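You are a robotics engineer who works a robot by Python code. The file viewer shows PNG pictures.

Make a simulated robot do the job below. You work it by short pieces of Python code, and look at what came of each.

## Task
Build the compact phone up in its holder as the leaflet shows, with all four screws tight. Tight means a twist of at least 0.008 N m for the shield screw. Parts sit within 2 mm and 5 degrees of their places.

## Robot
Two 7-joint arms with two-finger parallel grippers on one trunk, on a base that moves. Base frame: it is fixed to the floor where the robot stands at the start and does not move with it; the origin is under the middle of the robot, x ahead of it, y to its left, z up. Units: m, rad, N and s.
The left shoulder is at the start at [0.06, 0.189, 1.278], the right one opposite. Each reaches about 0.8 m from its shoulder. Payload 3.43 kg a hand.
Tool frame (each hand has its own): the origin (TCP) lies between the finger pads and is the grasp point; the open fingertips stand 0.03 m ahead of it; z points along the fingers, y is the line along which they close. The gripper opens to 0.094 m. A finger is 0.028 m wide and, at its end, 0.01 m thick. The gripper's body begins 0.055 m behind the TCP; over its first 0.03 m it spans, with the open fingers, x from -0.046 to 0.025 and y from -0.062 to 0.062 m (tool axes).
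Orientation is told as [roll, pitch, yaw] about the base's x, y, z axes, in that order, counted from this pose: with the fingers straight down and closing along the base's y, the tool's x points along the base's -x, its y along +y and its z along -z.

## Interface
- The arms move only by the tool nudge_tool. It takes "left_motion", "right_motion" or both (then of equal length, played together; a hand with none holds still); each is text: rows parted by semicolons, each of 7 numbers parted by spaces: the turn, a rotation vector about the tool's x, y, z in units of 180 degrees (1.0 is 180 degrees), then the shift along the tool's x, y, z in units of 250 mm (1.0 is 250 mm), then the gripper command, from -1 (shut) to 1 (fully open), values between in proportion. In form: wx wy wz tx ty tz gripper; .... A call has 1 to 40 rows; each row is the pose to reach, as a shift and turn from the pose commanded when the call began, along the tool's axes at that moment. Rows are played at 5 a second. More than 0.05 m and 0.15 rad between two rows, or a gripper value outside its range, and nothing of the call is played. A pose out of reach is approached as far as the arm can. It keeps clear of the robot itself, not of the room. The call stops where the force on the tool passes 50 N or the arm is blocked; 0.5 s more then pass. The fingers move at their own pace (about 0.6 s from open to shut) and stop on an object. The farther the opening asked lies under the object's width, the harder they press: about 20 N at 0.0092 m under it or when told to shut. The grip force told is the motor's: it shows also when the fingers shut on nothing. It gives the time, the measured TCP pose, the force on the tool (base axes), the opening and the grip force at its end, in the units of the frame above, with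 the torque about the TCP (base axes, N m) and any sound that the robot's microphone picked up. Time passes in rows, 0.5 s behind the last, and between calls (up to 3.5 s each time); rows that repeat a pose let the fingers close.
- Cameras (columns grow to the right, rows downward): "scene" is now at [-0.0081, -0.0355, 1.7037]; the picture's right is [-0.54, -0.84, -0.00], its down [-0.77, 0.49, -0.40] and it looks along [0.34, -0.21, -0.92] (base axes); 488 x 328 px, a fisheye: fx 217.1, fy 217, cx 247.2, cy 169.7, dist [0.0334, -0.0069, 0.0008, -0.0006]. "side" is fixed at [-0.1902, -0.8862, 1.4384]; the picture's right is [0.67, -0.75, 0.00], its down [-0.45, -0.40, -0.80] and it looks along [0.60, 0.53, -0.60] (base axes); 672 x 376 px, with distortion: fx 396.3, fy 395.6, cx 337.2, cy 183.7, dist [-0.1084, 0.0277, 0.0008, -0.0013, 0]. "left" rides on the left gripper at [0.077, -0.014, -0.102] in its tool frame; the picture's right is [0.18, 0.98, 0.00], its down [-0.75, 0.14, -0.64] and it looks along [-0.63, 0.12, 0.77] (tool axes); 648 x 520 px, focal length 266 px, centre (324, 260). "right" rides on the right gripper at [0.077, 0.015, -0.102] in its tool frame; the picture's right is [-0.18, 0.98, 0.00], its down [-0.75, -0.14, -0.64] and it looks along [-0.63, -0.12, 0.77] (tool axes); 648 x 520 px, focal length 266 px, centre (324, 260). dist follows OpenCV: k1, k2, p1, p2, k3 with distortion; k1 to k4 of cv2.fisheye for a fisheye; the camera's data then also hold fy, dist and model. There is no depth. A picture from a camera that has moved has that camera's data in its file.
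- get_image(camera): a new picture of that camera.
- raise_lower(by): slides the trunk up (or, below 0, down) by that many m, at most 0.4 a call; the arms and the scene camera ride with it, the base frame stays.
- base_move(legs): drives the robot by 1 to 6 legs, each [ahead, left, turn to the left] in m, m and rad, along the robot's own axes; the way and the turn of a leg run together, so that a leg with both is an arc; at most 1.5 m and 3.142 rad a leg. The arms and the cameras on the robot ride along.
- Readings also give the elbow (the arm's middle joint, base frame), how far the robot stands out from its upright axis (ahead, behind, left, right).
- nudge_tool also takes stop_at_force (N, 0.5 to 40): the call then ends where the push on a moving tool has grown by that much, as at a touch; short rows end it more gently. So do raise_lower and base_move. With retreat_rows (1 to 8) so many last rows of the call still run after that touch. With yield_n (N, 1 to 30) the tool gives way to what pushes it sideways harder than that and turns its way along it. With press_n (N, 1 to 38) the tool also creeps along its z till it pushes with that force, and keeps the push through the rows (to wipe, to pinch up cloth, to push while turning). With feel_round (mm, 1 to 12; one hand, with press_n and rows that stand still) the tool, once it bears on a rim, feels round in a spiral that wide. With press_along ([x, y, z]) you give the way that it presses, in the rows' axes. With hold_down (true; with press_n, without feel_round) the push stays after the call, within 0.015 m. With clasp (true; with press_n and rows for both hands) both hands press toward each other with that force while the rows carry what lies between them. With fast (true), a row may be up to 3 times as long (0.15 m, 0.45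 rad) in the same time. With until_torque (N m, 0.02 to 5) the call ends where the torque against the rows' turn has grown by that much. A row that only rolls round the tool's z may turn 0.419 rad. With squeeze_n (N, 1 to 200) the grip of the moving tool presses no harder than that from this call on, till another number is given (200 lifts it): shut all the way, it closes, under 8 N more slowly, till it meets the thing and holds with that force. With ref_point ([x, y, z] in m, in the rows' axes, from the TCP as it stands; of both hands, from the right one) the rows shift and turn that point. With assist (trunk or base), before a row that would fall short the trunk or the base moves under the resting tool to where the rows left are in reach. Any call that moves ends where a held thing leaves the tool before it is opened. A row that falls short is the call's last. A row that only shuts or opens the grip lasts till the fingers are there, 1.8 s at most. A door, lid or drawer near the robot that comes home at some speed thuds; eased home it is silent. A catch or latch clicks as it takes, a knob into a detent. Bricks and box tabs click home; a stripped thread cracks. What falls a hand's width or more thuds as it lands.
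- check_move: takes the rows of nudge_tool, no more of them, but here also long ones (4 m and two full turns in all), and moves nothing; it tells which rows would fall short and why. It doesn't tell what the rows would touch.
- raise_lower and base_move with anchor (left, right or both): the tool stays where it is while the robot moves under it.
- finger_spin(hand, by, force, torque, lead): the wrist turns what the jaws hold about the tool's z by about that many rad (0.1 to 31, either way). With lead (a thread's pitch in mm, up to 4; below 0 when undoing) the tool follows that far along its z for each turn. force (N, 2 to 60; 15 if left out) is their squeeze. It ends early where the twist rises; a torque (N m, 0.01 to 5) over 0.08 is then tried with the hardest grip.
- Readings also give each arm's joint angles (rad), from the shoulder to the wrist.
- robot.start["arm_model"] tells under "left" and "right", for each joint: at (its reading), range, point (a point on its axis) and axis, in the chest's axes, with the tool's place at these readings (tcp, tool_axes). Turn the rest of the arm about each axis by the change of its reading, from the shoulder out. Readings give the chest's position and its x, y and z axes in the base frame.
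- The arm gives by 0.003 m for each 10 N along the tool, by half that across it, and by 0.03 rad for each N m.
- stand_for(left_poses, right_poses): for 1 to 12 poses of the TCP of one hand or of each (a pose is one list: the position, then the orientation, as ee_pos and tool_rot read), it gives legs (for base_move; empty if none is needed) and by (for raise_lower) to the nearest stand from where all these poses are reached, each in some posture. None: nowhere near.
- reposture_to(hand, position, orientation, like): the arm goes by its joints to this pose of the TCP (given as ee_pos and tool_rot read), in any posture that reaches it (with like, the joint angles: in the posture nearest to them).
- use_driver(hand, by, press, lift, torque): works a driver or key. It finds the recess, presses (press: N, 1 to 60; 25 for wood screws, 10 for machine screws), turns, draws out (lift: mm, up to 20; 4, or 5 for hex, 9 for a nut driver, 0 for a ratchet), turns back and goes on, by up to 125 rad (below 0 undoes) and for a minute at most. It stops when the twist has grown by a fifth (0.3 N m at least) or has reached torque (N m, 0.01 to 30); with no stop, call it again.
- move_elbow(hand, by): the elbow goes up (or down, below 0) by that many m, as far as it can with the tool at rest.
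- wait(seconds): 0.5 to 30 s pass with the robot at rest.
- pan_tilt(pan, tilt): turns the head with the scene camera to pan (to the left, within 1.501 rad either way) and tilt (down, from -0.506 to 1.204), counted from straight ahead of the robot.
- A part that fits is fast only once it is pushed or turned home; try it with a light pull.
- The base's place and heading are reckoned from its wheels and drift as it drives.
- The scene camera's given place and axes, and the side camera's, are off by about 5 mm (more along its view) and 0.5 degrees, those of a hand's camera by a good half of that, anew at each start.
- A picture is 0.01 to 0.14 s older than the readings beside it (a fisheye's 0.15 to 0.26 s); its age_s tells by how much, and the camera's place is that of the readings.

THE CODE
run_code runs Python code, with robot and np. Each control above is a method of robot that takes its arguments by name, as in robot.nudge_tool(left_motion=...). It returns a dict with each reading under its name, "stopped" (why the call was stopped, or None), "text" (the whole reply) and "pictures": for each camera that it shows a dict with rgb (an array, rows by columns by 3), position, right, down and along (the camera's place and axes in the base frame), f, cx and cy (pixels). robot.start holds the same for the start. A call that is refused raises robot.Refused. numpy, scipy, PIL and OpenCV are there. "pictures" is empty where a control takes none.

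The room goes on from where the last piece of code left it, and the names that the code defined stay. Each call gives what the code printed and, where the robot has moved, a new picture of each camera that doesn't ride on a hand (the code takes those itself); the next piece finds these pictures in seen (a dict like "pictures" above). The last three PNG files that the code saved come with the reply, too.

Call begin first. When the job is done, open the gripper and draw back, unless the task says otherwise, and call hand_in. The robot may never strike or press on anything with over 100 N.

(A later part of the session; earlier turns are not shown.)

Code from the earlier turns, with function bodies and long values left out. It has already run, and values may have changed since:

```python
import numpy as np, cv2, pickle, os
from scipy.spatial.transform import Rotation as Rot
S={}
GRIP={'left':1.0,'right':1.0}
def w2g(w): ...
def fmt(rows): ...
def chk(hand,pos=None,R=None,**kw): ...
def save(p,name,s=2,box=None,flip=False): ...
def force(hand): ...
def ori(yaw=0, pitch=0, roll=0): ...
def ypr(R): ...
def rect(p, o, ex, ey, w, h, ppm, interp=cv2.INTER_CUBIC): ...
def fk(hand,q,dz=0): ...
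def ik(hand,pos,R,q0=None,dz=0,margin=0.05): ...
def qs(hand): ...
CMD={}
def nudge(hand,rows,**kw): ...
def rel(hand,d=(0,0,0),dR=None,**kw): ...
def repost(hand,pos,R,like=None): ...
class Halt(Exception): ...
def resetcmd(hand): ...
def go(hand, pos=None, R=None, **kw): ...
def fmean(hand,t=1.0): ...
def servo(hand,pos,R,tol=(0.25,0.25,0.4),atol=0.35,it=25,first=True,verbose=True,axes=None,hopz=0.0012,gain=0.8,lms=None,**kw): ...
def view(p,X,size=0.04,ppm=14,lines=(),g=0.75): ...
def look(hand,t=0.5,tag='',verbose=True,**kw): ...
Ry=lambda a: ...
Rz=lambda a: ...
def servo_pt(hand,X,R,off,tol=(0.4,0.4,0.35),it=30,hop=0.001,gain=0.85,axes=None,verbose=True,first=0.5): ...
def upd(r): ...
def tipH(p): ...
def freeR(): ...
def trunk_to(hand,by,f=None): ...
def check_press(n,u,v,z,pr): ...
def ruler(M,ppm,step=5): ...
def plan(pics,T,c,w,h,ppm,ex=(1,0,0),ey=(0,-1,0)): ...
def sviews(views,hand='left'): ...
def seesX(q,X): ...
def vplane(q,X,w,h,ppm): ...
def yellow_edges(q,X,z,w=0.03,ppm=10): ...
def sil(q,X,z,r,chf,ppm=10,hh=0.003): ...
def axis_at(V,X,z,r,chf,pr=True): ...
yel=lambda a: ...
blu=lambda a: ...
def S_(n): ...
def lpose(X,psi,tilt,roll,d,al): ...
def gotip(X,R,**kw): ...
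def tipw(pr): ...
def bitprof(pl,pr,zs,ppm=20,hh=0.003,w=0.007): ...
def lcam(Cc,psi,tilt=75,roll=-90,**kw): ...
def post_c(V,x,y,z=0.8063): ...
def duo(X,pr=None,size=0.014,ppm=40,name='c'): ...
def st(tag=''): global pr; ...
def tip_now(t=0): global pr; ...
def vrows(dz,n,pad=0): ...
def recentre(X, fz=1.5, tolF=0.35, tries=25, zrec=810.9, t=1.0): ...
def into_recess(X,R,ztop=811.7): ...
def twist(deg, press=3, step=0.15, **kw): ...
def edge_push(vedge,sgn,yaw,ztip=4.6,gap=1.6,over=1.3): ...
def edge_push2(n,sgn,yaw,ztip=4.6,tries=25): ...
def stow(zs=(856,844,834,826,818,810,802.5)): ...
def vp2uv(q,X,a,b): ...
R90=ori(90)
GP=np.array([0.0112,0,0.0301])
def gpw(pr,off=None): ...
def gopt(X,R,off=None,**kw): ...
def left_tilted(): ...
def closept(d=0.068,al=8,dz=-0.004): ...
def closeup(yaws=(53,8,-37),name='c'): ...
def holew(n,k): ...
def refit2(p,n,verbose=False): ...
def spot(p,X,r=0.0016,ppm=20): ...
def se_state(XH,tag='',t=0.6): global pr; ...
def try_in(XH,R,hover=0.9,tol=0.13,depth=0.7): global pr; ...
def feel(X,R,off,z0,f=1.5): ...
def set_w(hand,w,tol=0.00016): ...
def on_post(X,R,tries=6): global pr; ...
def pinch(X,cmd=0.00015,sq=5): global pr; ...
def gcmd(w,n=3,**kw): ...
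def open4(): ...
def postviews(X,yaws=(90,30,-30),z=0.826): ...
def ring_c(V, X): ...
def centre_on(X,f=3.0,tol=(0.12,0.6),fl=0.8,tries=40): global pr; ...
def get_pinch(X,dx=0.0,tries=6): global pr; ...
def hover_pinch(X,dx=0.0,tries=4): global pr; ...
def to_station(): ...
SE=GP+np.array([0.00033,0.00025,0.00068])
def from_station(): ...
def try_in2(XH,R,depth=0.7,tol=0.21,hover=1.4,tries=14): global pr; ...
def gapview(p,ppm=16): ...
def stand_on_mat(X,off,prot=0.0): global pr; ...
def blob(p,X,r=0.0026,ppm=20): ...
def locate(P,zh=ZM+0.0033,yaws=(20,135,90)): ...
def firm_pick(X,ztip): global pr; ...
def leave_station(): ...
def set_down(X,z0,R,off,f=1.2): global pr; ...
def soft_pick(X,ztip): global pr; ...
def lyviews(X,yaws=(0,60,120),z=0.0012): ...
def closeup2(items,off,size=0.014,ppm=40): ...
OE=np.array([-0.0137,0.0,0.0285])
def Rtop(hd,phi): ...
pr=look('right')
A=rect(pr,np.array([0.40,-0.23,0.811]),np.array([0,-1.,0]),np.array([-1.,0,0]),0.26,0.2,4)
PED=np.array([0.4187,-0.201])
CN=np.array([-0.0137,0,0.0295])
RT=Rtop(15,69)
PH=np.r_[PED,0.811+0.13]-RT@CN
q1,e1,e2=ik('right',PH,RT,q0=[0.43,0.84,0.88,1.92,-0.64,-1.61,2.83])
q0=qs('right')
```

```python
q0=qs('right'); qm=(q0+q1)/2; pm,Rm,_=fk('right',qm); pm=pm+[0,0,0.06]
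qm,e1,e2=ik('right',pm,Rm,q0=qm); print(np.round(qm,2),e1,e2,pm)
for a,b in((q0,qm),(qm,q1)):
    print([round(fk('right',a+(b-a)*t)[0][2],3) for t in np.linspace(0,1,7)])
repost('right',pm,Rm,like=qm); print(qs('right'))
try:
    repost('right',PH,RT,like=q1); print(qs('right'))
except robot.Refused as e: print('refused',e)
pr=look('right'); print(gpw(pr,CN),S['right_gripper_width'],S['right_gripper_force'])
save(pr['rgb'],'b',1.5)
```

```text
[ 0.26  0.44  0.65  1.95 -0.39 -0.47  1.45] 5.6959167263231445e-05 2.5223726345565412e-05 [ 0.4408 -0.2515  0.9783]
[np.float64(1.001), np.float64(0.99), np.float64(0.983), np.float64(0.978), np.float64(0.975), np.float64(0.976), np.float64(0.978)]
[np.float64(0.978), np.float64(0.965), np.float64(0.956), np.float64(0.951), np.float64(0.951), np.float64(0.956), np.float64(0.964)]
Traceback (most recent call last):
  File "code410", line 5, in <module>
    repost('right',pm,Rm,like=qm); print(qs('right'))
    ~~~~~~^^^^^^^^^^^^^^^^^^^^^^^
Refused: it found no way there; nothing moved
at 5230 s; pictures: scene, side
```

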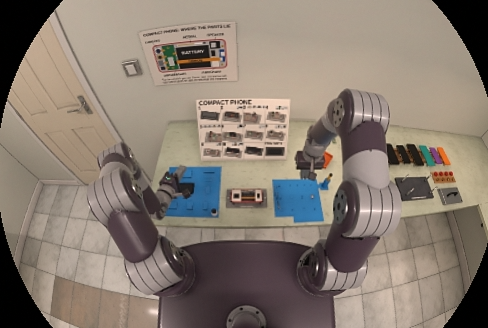

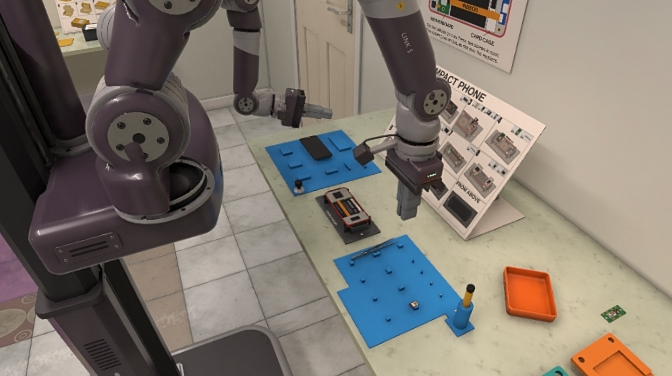

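```python
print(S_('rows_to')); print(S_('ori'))
q0=qs('right'); P0,R0=CMD['right']
qa=q0.copy(); qa[6]=2.55; pa,Ra,_=fk('right',qa); print(ypr(Ra))
hdp=-np.degrees(q0[0]); print('plane heading',hdp)
Rb=Rz(hdp)@Ry(-69)@Rz(-hdp)@Ra
def rows_path(poses,start):
    c,Rc=start
    return [np.r_[Rot.from_matrix(Rc.T@R).as_rotvec()/np.pi,Rc.T@(P-c)/0.25,GRIP['right']] for P,R in poses]
from scipy.spatial.transform import Slerp
def interp(Pa,Ra,Pb,Rb,n):
    s=Slerp([0,1],Rot.from_matrix([Ra,Rb])); return [(Pa+(Pb-Pa)*t,s(t).as_matrix()) for t in np.arange(1,n+1)/n]
Pm=np.array([0.41,-0.215,0.975])
path=interp(P0,R0,P0,Ra,8)+interp(P0,Ra,Pm,Rb,12)+interp(Pm,Rb,PH,RT,6)
print(robot.check_move(right_motion=fmt(rows_path(path,CMD['right'])))['text'])
```

```text
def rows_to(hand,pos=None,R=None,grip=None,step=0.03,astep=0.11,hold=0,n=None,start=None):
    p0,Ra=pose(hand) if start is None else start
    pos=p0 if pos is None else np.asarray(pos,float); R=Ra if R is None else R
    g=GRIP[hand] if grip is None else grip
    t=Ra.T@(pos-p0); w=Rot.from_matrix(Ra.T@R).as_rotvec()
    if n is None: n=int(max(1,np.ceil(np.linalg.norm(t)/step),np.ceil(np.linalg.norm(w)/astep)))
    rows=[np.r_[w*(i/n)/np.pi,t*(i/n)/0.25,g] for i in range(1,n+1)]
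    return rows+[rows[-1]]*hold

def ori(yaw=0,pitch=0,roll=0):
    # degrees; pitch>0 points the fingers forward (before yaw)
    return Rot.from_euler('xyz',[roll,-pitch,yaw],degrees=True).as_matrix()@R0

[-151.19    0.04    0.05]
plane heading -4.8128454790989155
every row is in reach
at 5230 s; pictures: scene, side
```

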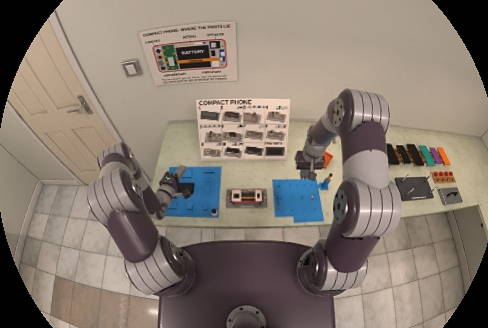

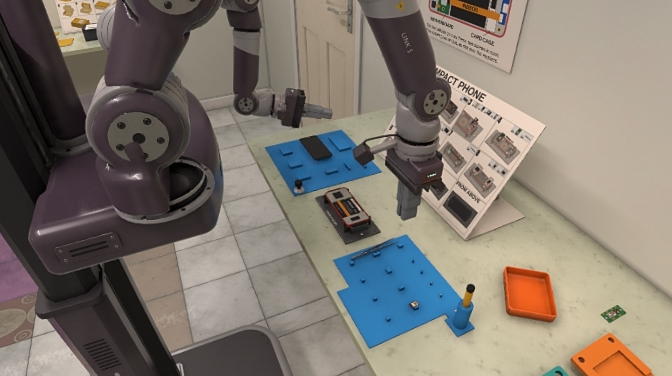

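```python
R0=np.diag([-1.,1,-1])
import types
def users(name):
    out=[]
    def has(co): return name in co.co_names or any(has(c) for c in co.co_consts if isinstance(c,types.CodeType))
    for k,v in list(globals().items()):
        if isinstance(v,types.FunctionType) and v.__globals__ is globals() and has(v.__code__): out.append(k)
    return out
for n in ['P0','R0','Ra','Rb','path','interp','pm','Rm','RT','PH','CN','PED','Pm','qa','pa','q0','q1','qm','hdp','rows_path']: print(n,users(n))
print(np.round(ori(0),3), ypr(CMD['right'][1]))
```

```text
P0 []
R0 ['rpy2R', 'R2rpy', 'ori']
Ra []
Rb []
path ['src']
interp []
pm []
Rm []
RT []
PH []
CN []
PED []
Pm []
qa []
pa []
q0 []
q1 []
qm []
hdp []
rows_path []
[[-1.  0.  0.]
 [ 0.  1.  0.]
 [ 0.  0. -1.]] [-0. -0.  0.]
at 5230 s; pictures: none, as the robot has not moved
```

```python
go('right',P0,ori(-75),quiet=True); go('right',P0,Ra,quiet=True); print(qs('right'))
go('right',Pm,Rb,astep=0.08,quiet=True); print(qs('right'))
go('right',PH,RT,astep=0.08,quiet=True); print(qs('right'))
pr=look('right'); print(gpw(pr,CN),S['right_gripper_width'],S['right_gripper_force'])
save(pr['rgb'],'b',1.5)
```

```text
[ 0.089  0.428  0.59   1.662 -0.005  0.459  2.553]
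[ 0.072  0.398  1.377  1.682  0.01  -1.522  2.55 ]
[ 0.435  0.483  1.321  1.656 -0.651 -1.457  2.936]
  loc right 3623 n 34 med 0.11 d [-1.19 -0.31  0.38  0.23  0.12 -0.87] sd [0.18 0.19 0.21] tcp [ 396.75 -208.34  963.26] [-164.44  -69.04    0.45]
  loc right 3623 n 34 med 0.11 d [-1.19 -0.28  0.42  0.21  0.14 -0.84] sd [0.18 0.19 0.21] tcp [ 396.74 -208.32  963.29] [-164.44  -69.04    0.45]
[ 0.4186 -0.2025  0.9399] 0.0029 3.0
at 5244 s; pictures: scene, side, b.png
```

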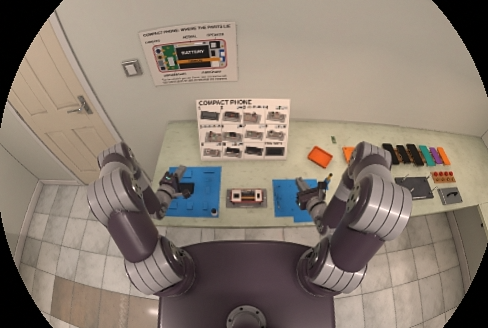

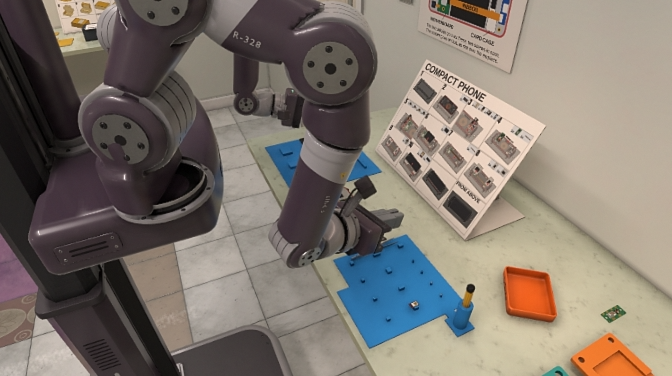

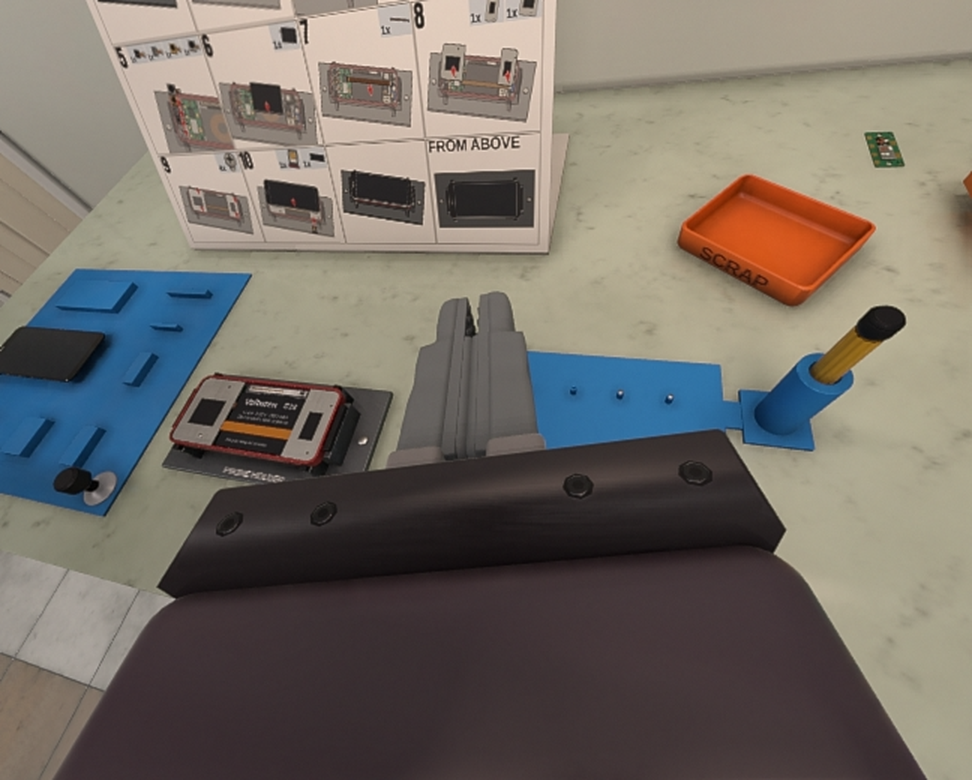

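```python
X=np.r_[PED,0.811]
print(chk('right',X+[0,0,0.001]-RT@CN,RT))
gopt(X+[0,0,0.06],RT,off=CN,step=0.012,quiet=True); pr=look('right'); print(qs('right'))
gopt(X+[0,0,0.025],RT,off=CN,step=0.006,quiet=True,stop_at_force=3); pr=look('right'); print(qs('right'),gpw(pr,CN))
save(np.hstack([cv2.resize(pr['rgb'],None,fx=1.1,fy=1.1)[:560,:],view(pr,gpw(pr,CN),0.028,20)]),'b',1)
```

```text
every row is in reach
  loc right 3624 n 129 med 0.08 d [-0.09 -1.35  0.39 -0.36 -1.17  0.19] sd [0.05 0.07 0.04] tcp [ 395.31 -205.49  893.49] [-164.34  -69.12    0.59]
[ 0.422  0.791  1.335  1.379 -0.637 -1.494  2.911]
  loc right 3625 n 246 med 0.11 d [ 0.65  1.5   0.52 -1.31 -1.26 -1.35] sd [0.02 0.04 0.02] tcp [ 398.04 -207.96  860.27] [-164.96  -68.86    0.21]
[ 0.424  0.944  1.304  1.248 -0.635 -1.484  2.918] [ 0.4199 -0.2022  0.8369]
at 5248 s; pictures: scene, side, b.png
```

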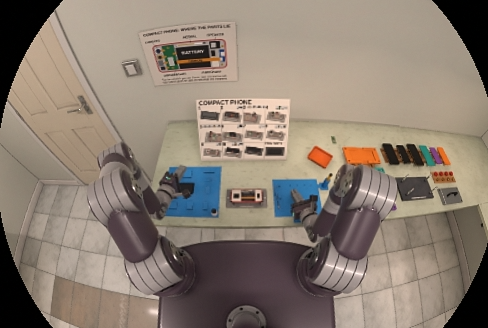

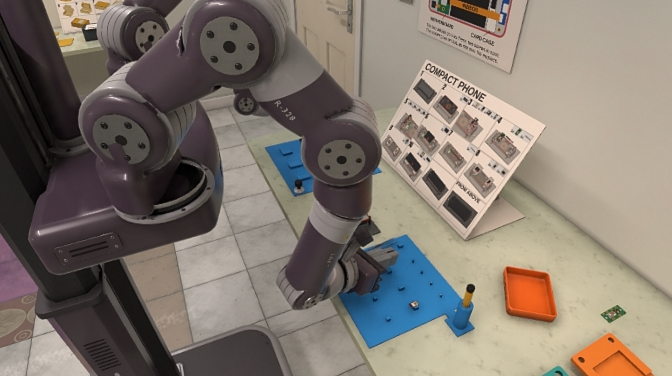

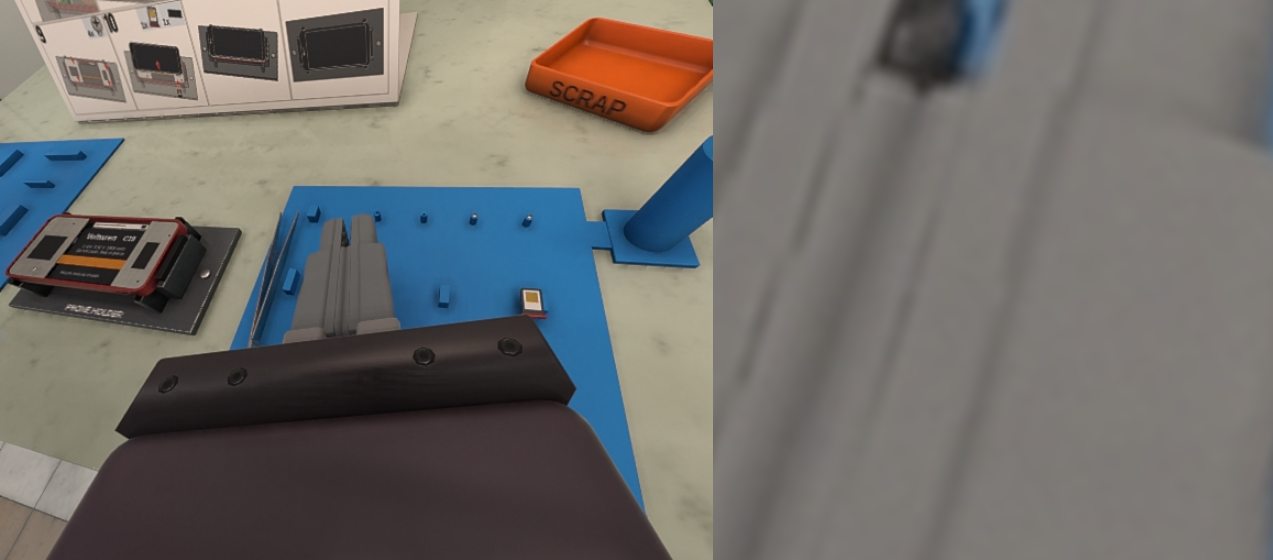

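```python
gopt(X+[0,0,0.008],RT,off=CN,step=0.003,quiet=True,stop_at_force=2.5)
pr=servo('right',X+[0,0,0.004]-RT@CN,RT,tol=(0.6,0.6,0.6),atol=0.4,hopz=0.0008)
F0=fmean('right',1.0); print('F0',F0,S['right_wrist_torque'])
for k in range(8):
    z=(gpw(pr,CN)[2]-0.811)*1e3; trunk_to('right',-(0.5 if z<1.8 else z-1.2)/1e3); F=fmean('right',0.8)-F0; pr=look('right',0,verbose=False)
    print('  down',np.round((gpw(pr,CN)-X)*1e3,2),np.round(F,2),S['right_wrist_torque'],S['right_gripper_width'],ypr(pr['tcpv'][1]))
    if F[2]>0.9 or z<-1: break
```

```text
servo right it 2 ok err mm [-0.21  0.13  0.27] deg [-0.1   0.13 -0.14] sd [0.03 0.05 0.03] id 3628 F [ 0.1 -1.   1.1]
F0 [ 0.1323  0.0468 -0.1   ] [0.01, 0.04, -0.03]
  down [-0.5  -0.04  0.96] [-0.24  0.2  -0.16] [0.04, 0.01, 0.0] 0.0029 [-164.99  -68.85    0.16]
  down [-0.5  -0.02  0.95] [-0.04  0.05 -0.39] [-0.01, -0.01, -0.01] 0.0029 [-164.97  -68.85    0.2 ]
  down [-0.12 -0.52  0.59] [0.23 0.03 2.82] [-0.03, -0.05, 0.01] 0.0029 [-165.58  -69.18   -0.4 ]
at 5257 s; pictures: scene, side
```

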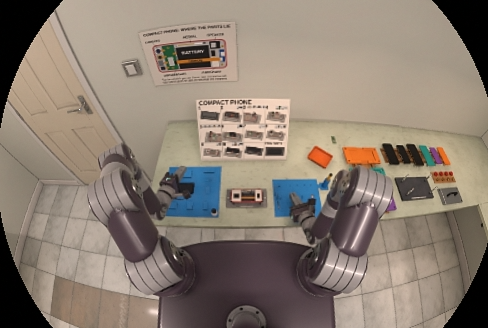

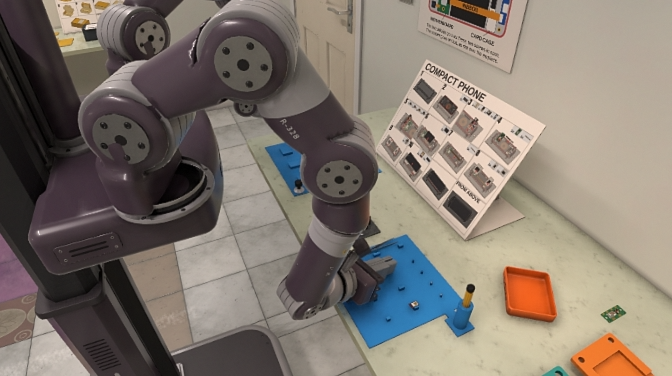

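```python
Pdrop=gpw(pr,OE); print('screw end',np.round((Pdrop-X)*1e3,2))
r=nudge('right',[np.r_[np.zeros(6),w2g(0.009)]]); print(r['stopped'],S['right_gripper_width'],force('right'))
pr=look('right',verbose=False); A=view(pr,X+[0,0,0.002],0.024,20); print(np.round((gpw(pr,CN)-X)*1e3,2))
gcmd(0.02,1); pr=look('right',verbose=False); B=view(pr,X+[0,0,0.002],0.024,20)
trunk_to('right',0.012); gcmd(0.05,2); pr=look('right',verbose=False)
save(np.hstack([A,B,view(pr,X+[0,0,0.002],0.024,20)]),'b',1)
```

```text
screw end [-1.02 -0.76  0.94]
None 0.0088 [-0.8037  2.595   3.9   ]
[-0.57  0.39  0.6 ]
at 5262 s; pictures: scene, side, b.png
```

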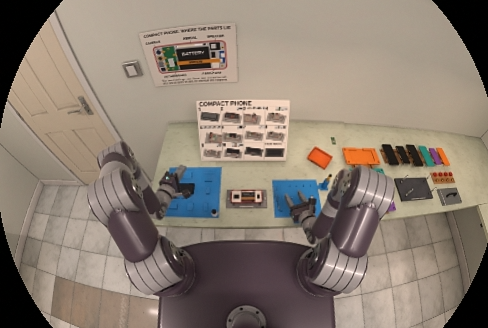

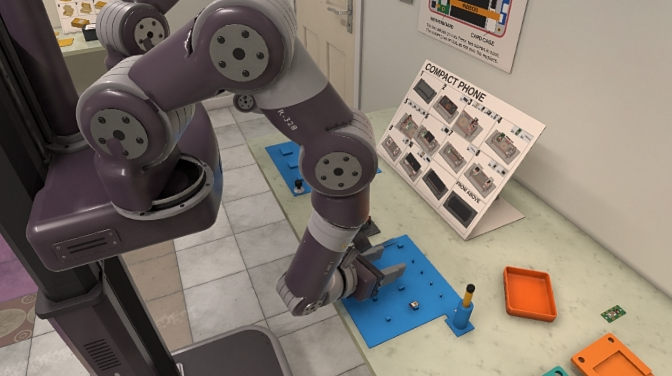

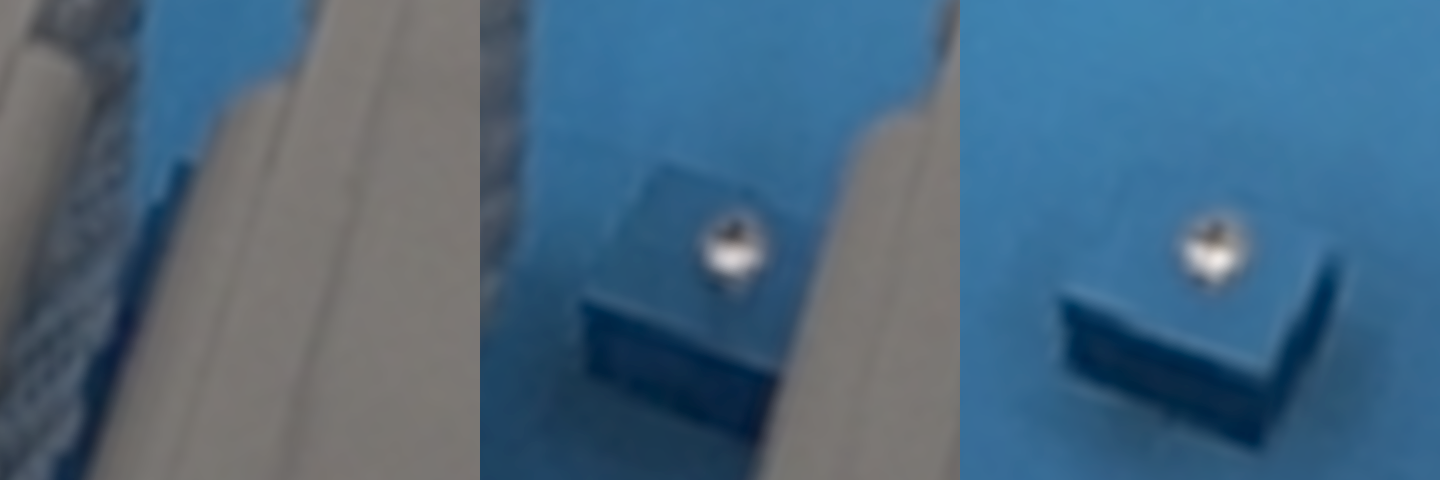

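```python
pTilt=pr
rel('right',[0,0,0.04],quiet=True,step=0.01); go('right',PH,RT,quiet=True); print(qs('right'))
go('right',Pm,Rb,astep=0.08,quiet=True); print(qs('right'))
go('right',P0,Ra,astep=0.08,quiet=True); print(qs('right'))
go('right',P0,ori(-60),quiet=True); go('right',P0,ori(0),quiet=True); print(qs('right'))
pr=look('right')
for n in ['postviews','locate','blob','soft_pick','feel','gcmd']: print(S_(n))
print(ypr(R90),SE, S['chest position'])
```

```text
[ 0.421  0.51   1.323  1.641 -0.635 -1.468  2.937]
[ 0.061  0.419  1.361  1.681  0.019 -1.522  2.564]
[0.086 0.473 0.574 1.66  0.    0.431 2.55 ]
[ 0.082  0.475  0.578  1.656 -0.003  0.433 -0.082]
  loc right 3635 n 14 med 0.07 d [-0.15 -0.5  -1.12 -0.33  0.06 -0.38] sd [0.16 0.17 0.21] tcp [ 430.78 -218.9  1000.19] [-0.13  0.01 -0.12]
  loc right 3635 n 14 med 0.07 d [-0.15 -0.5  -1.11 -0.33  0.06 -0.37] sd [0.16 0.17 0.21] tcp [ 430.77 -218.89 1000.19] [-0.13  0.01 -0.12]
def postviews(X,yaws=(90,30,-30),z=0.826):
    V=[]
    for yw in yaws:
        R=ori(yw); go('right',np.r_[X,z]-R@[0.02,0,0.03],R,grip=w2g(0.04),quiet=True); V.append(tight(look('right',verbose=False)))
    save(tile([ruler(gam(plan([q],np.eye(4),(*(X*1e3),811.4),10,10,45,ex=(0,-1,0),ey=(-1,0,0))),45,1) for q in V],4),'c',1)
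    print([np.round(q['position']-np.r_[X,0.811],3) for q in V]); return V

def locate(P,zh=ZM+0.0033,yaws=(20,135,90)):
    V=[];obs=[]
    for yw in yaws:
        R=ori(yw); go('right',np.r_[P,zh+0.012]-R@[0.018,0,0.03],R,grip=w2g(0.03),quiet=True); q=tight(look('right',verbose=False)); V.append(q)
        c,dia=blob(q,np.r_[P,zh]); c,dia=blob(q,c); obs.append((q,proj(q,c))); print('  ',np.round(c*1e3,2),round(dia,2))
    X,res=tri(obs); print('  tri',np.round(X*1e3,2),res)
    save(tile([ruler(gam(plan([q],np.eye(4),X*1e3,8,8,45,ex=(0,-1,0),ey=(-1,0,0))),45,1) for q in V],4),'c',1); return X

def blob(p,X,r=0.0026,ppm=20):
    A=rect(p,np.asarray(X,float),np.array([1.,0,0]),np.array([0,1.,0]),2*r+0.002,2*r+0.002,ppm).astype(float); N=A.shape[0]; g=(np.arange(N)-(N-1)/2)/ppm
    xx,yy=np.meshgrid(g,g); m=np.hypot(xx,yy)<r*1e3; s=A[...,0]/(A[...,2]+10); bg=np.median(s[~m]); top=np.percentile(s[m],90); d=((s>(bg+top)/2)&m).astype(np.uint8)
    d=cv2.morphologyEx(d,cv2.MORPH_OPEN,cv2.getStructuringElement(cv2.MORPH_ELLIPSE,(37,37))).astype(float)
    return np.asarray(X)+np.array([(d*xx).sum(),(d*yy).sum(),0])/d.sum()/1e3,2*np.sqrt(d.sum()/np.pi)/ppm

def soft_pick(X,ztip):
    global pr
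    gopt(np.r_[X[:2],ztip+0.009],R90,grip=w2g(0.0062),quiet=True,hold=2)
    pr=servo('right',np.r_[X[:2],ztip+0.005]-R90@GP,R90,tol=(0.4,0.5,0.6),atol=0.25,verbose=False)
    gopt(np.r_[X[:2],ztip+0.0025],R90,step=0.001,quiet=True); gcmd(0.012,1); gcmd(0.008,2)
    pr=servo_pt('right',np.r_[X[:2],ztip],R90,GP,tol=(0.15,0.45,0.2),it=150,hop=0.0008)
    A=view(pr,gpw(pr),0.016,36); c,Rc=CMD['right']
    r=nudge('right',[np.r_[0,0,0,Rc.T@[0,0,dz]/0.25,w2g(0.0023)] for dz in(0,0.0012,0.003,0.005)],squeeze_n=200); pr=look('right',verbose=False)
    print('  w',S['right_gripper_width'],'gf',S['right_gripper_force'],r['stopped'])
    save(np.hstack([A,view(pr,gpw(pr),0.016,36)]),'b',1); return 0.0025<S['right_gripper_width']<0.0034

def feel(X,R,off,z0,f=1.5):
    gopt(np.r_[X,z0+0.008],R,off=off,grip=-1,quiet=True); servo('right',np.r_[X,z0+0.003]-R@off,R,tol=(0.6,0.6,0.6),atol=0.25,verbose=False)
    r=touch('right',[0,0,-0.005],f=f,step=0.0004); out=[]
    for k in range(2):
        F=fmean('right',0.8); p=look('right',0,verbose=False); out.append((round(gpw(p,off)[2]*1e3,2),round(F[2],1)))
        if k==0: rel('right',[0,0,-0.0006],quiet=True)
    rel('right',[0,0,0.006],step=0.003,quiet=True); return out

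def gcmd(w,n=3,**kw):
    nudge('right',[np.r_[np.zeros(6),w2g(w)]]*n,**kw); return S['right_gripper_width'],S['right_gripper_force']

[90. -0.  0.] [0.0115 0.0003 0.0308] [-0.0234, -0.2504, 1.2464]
at 5276 s; pictures: scene, side
```

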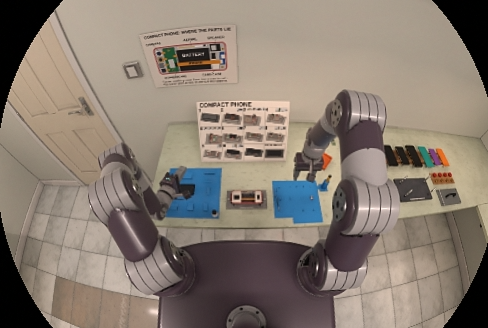

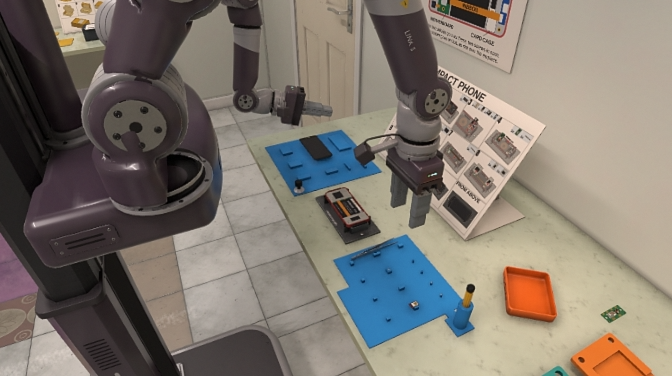

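```python
r=robot.raise_lower(by=-0.06,anchor='both'); upd(r); print(r['stopped'],S['chest position'])
for h_ in('left','right'): resetcmd(h_)
pr=look('right')
gopt((0.425,-0.205,0.88),ori(20),step=0.02,quiet=True); pr=look('right')
X2=locate(np.array([0.4183,-0.2015]),zh=0.811+0.0034)
```

```text
None [-0.0228, -0.2492, 1.1959]
  loc right 3636 n 12 med 0.05 d [-0.16 -0.48 -1.06 -0.28  0.04 -0.33] sd [0.16 0.17 0.22] tcp [ 431.07 -219.21 1000.43] [-0.17 -0.01 -0.12]
  loc right 3636 n 12 med 0.05 d [-0.17 -0.48 -1.06 -0.28  0.04 -0.33] sd [0.16 0.17 0.22] tcp [ 431.07 -219.21 1000.42] [-0.17 -0.01 -0.12]
  loc right 3637 n 127 med 0.08 d [-0.68  0.36  0.67 -2.    0.21  0.9 ] sd [0.05 0.06 0.02] tcp [ 436.11 -202.11  908.37] [20.18  0.01  0.07]
   [ 417.75 -202.19  814.4 ] 3.2
   [ 418.19 -202.29  814.4 ] 3.34
   [ 417.91 -202.52  814.4 ] 3.22
  tri [ 418.03 -202.14  813.69] [array([ 0., -0.]), array([ 0.1, -0.1]), array([-0. ,  0.1])]
at 5289 s; pictures: scene, side, c.png
```

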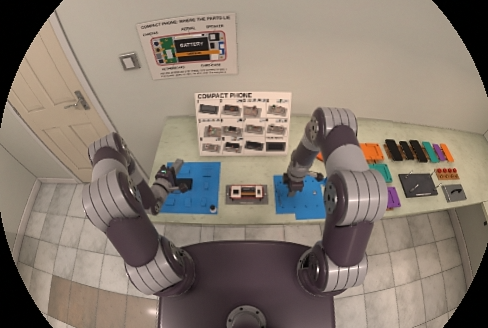

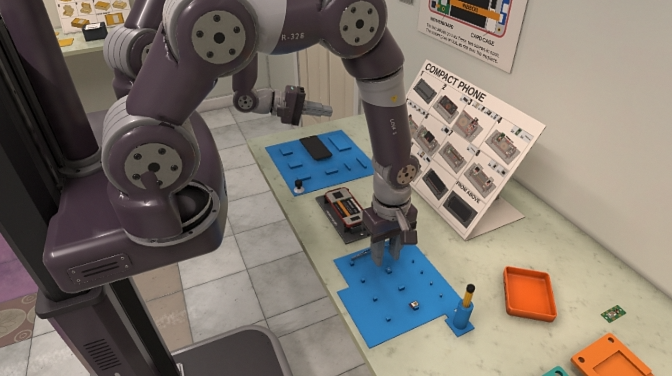

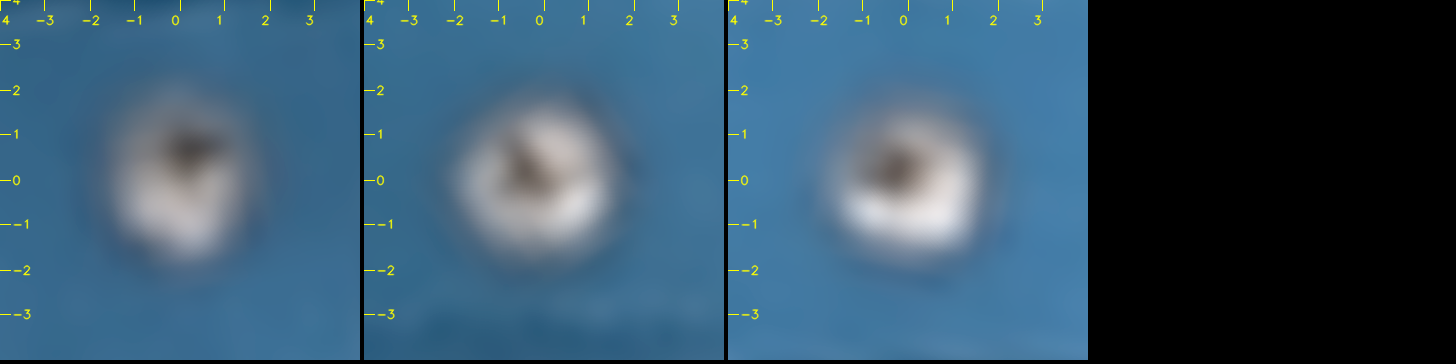

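```python
def soft2(X,ztip,R=None):
    global pr
    R=R90 if R is None else R
    gopt(np.r_[X[:2],ztip+0.009],R,grip=w2g(0.012),quiet=True,hold=2); gcmd(0.008,2)
    pr=servo('right',np.r_[X[:2],ztip+0.0055]-R@GP,R,tol=(0.4,0.5,0.6),atol=0.25,verbose=False)
    gopt(np.r_[X[:2],ztip+0.0012],R,step=0.001,quiet=True)
    ax=np.c_[R[:,1],R[:,0],[0,0,1]]
    pr=servo_pt('right',np.r_[X[:2],ztip],R,GP,tol=(0.15,0.4,0.2),it=150,hop=0.0008,axes=ax)
    e=ax.T@(gpw(pr)-np.r_[X[:2],ztip])*1e3; w0=S['right_gripper_width']
    if abs(e[0])>0.16 or abs(e[2])>0.25: raise Halt('not placed')
    A=view(pr,gpw(pr),0.016,36); c,Rc=CMD['right']
    r=nudge('right',[np.r_[0,0,0,Rc.T@[0,0,dz]/0.25,w2g(0.0019)] for dz in(0.0004,0.0005,0.0006,0.0015,0.003,0.005)],squeeze_n=200); pr=look('right',verbose=False)
    print('  w0',w0,'w',S['right_gripper_width'],'gf',S['right_gripper_force'],r['stopped'])
    save(np.hstack([A,view(pr,gpw(pr),0.016,36),view(pr,np.r_[X[:2],ztip],0.032,18)]),'b',1); return 0.0025<S['right_gripper_width']<0.0034
gcmd(0.03,2)
print(soft2(X2,0.8119))
```

```text
servo_pt it 39 ok err [0.06 0.08 0.07] F [ 0.5 -0.1 -0.3]
  w0 0.0083 w 0.002 gf 19.7 None
False
at 5324 s; pictures: scene, side, b.png
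```

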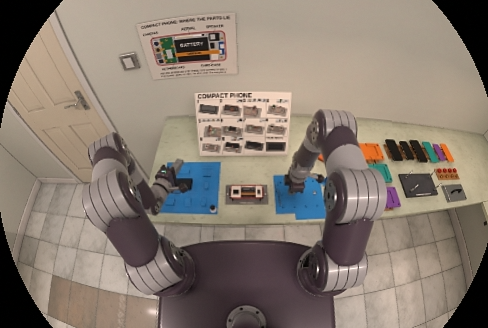

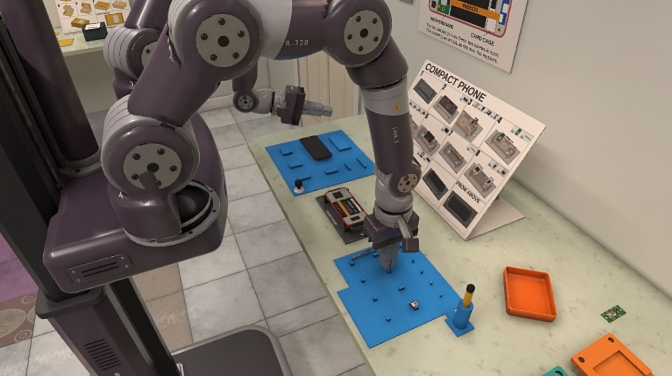

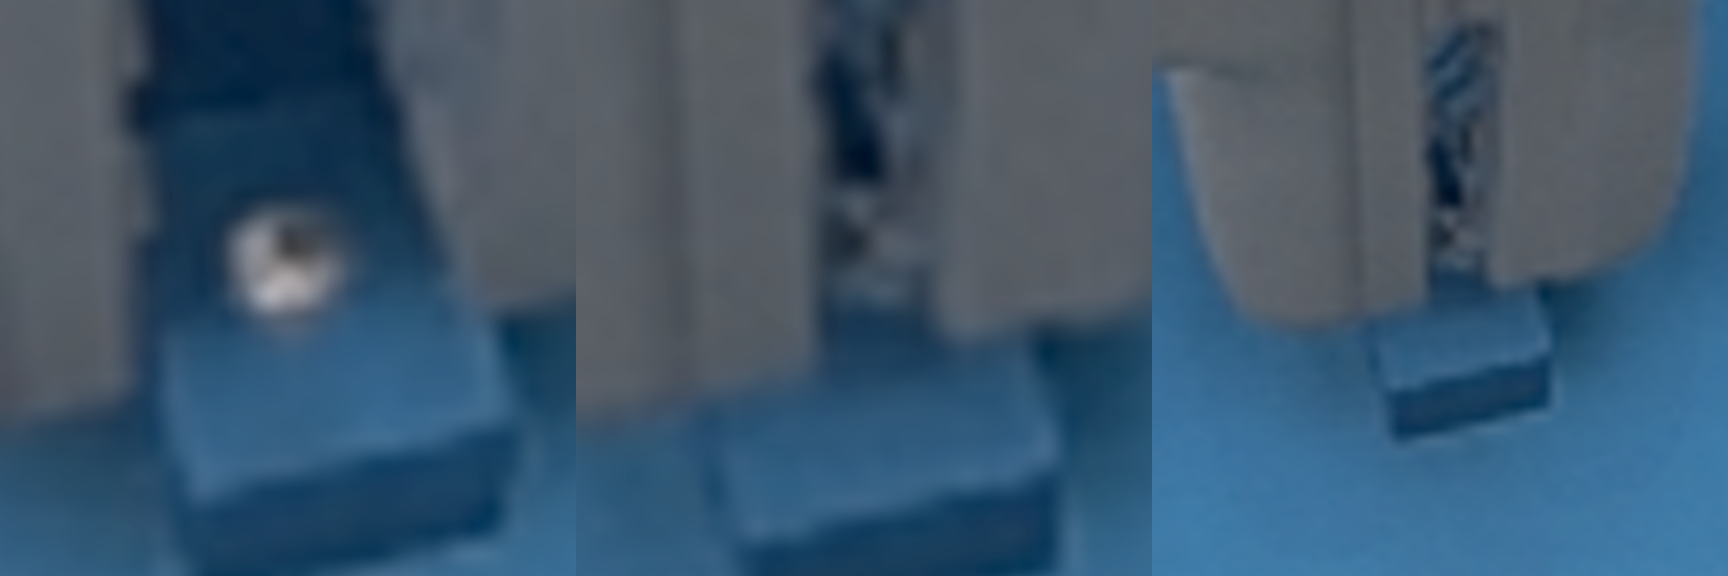

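```python
r=nudge('right',[np.r_[0,0,0,0,0,-0.004/0.25,-1]]*3,squeeze_n=6); print(r['stopped'],S['right_gripper_width'],S['right_gripper_force'])
pr=look('right',verbose=False); A=view(pr,gpw(pr),0.016,36); save(A,'b',1)
to_station(); CU=closeup(); print(S['right_gripper_width'],S['right_gripper_force'])
```

```text
None 0.003 6.9
[array([0.1 , 0.09, 0.06]), array([0.1 , 0.11, 0.1 ]), array([0.13, 0.13, 0.07])] [0.1  0.1  0.09]
0.003 7.0
at 5348 s; pictures: scene, side, b.png, c.png
```

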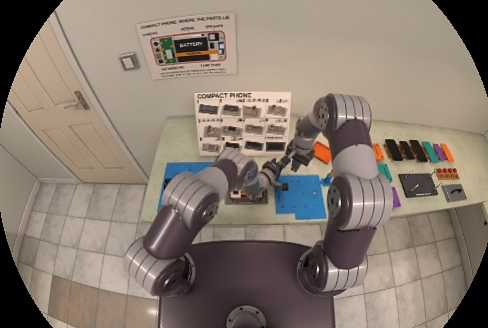

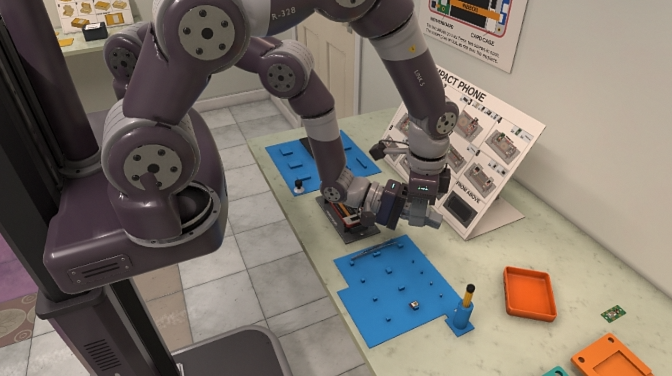

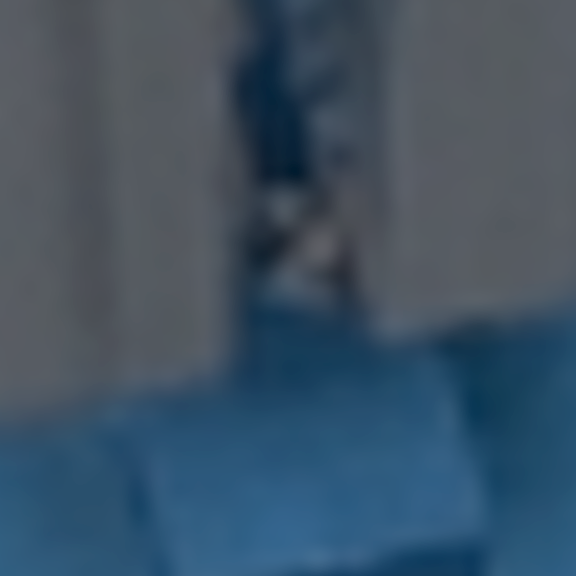

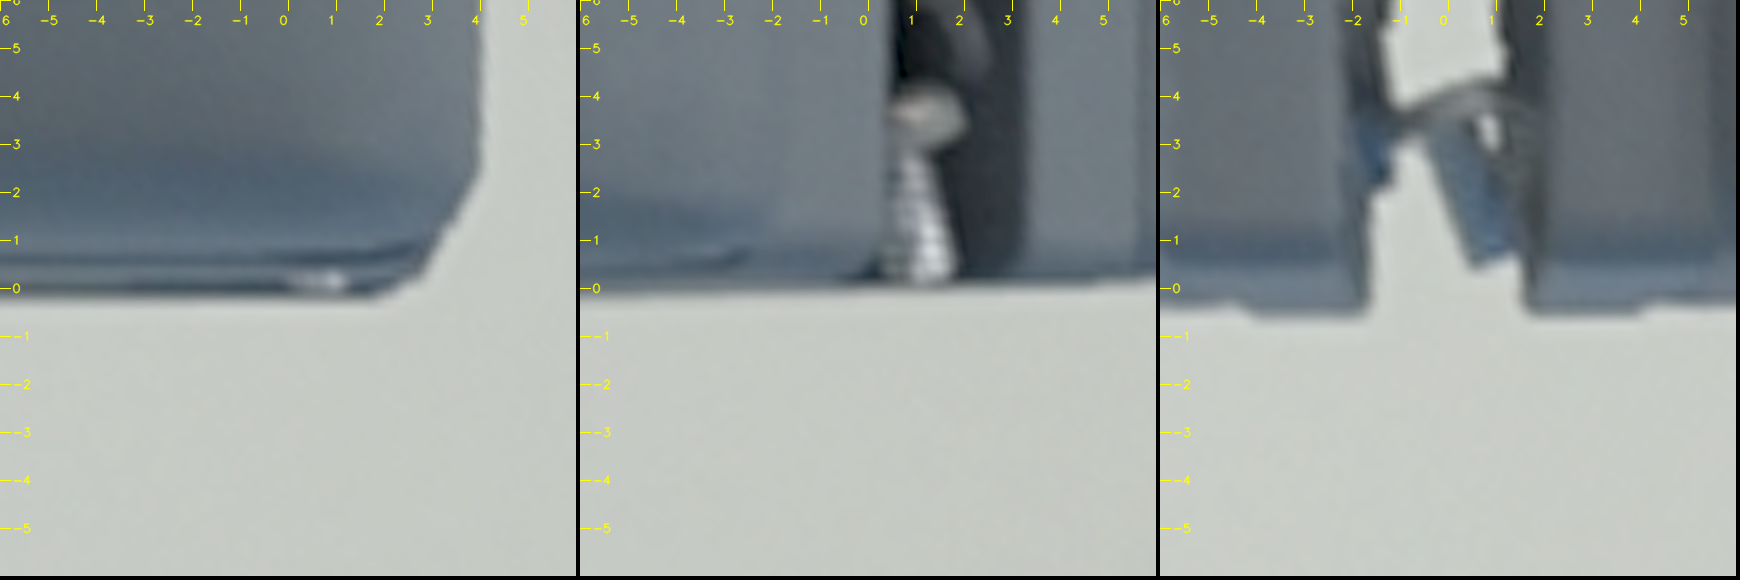

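```python
leave_station()
OE2=np.array([0.0119,-0.00095,0.0296]); Rr=Ry(12)@R90
gopt((0.42,-0.21,0.88),R90,step=0.02,quiet=True); pr=look('right',verbose=False); print(S['right_gripper_width'],S['right_gripper_force'])
Pd=set_down(np.array([0.4203,-0.201]),0.811,Rr,OE2); print(Pd)
```

```text
0.003 7.1
  servo_pt it 4 ok err [ 0.37 -0.07  0.26] F [-0.3 -0.   0.1]
  down [ 0.29 -0.55  1.  ] [0.4 0.2 2.4] 0.003
[ 0.4206 -0.2016]
at 5370 s; pictures: scene, side, b.png
```

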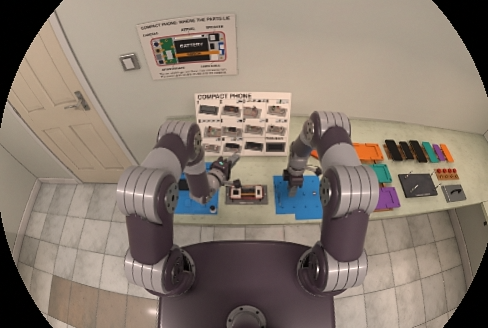

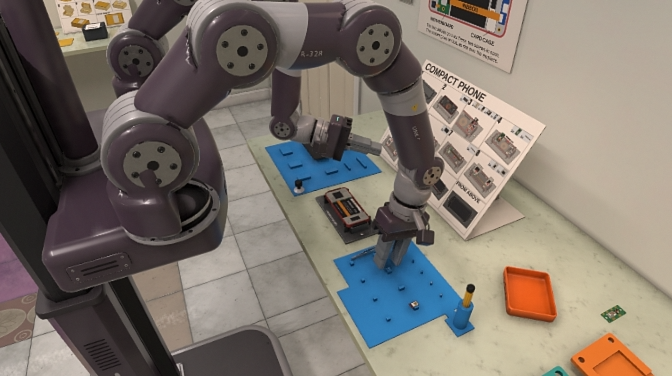

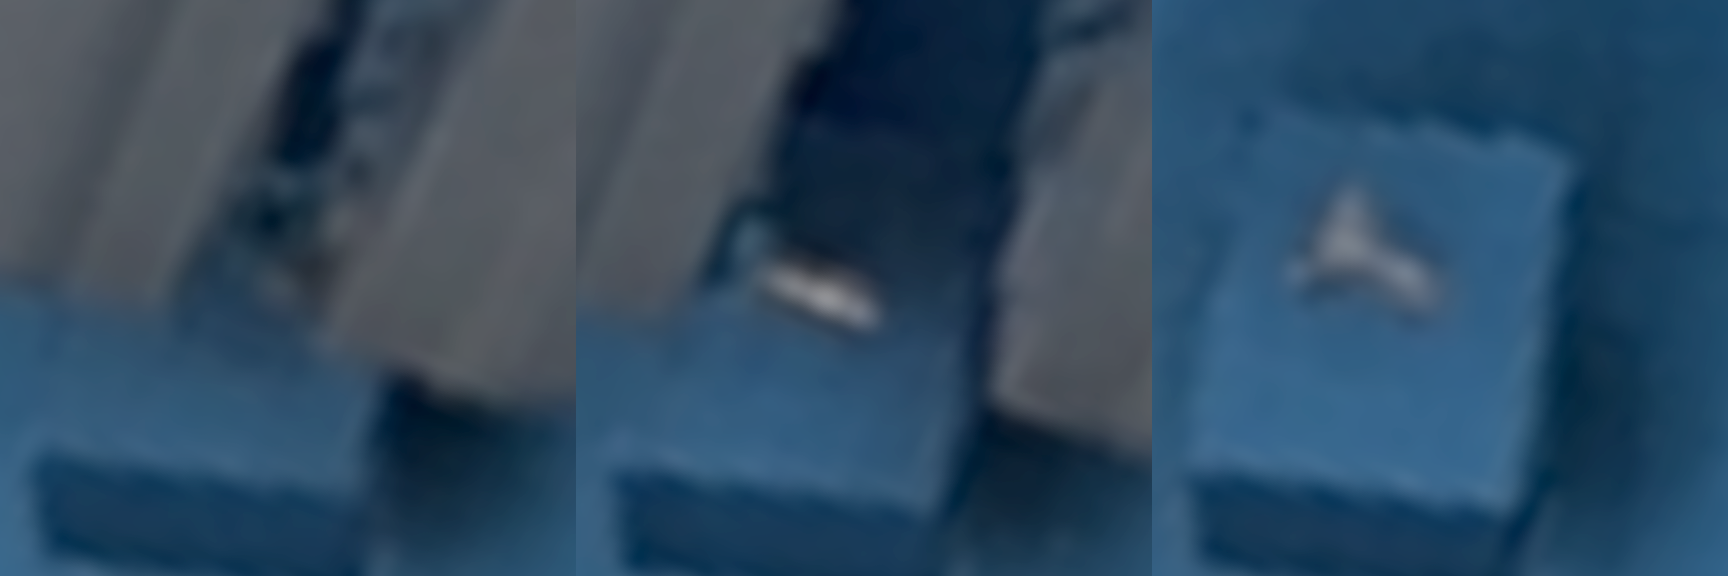

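```python
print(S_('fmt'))
gopt((0.42,-0.21,0.85),R90,step=0.01,quiet=True)
def tst(w0,w1,mv=False,n=2,**kw):
    a=gcmd(w0,2)[0]; c,Rc=CMD['right']
    rows=[np.r_[0,0,0,0,0,-dz/0.25,w2g(w1)] for dz in((0.0004,0.0005,0.0006,0.0) if mv else (0,)*n)]
    nudge('right',rows,**kw); return round(a*1e3,1),round(S['right_gripper_width']*1e3,1),S['right_gripper_force']
gcmd(0.012,2,squeeze_n=200)
for mv in(False,True):
    for w1 in(0.0019,0.0020,0.0021,0.0023):
        print(mv,w1,[tst(w0,w1,mv) for w0 in(0.006,0.007,0.008,0.009)])
```

```text
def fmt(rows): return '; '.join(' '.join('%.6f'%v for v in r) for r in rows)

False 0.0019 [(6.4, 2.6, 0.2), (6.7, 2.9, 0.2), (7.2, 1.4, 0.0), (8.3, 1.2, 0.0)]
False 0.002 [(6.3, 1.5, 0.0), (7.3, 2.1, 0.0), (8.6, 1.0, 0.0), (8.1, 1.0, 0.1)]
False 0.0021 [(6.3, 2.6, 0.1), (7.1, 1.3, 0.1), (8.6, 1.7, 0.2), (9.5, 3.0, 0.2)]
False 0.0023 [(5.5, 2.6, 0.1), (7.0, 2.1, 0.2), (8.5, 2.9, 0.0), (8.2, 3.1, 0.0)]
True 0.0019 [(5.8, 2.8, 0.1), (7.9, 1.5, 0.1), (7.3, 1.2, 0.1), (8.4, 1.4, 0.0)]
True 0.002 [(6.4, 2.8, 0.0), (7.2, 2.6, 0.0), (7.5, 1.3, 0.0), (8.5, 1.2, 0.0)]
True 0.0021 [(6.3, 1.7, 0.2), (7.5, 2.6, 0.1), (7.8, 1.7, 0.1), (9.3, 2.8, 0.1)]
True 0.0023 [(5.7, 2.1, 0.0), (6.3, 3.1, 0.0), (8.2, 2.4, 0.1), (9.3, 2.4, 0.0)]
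at 5437 s; pictures: scene, side
```

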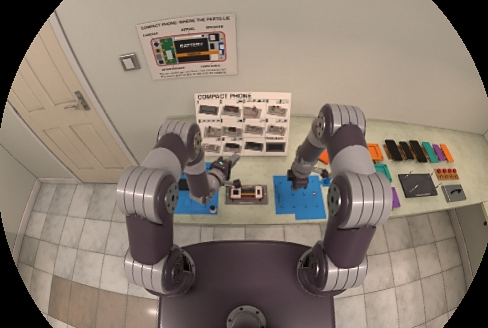

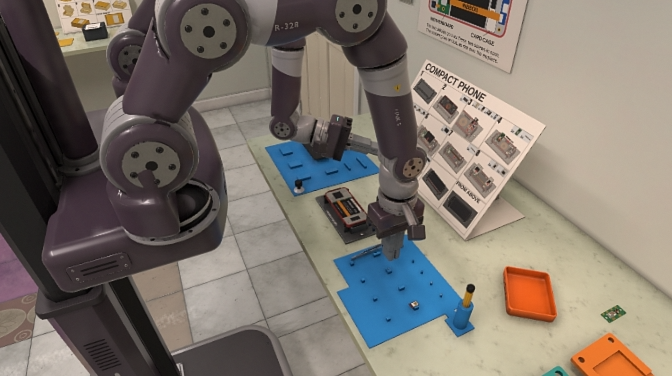

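```python
import time
t0=time.time()
def seq(ws,**kw):
    nudge('right',[np.r_[np.zeros(6),w2g(w/1e3)] for w in ws],**kw); return round(S['right_gripper_width']*1e3,1)
for sq in(2,200):
    out=[]
    for k in range(7):
        a=seq([9,9],squeeze_n=sq); b=seq([2.9,2.9,2.9]); out.append((a,b))
    print('sq',sq,out)
out=[]
for k in range(5):
    a=seq([12,12]); b=seq([11,10,9,8,7,6,5,4.5,4,3.5,3,2.9,2.9]); out.append((a,b))
print('ramp',out)
out=[]
for k in range(5):
    a=seq([0,0]); b=seq([7,7]); c_=seq([2.9,2.9]); out.append((a,b,c_))
print('from shut',out); print(time.time()-t0)
```

```text
sq 2 [(8.8, 2.0), (10.1, 3.2), (9.0, 1.8), (9.4, 2.7), (9.5, 3.1), (8.6, 2.4), (8.9, 1.7)]
sq 200 [(9.1, 2.5), (9.4, 2.4), (9.0, 2.0), (8.5, 2.7), (9.3, 2.6), (9.3, 2.3), (8.6, 3.6)]
ramp [(11.4, 3.5), (12.8, 3.6), (11.5, 3.2), (12.3, 3.5), (11.8, 8.5)]
from shut [(0.0, 6.2, 7.9), (0.0, 6.0, 8.3), (0.1, 6.2, 8.1), (0.0, 5.8, 10.9), (0.1, 6.1, 2.1)]
43.9547176361084
at 5496 s; pictures: scene, side
```

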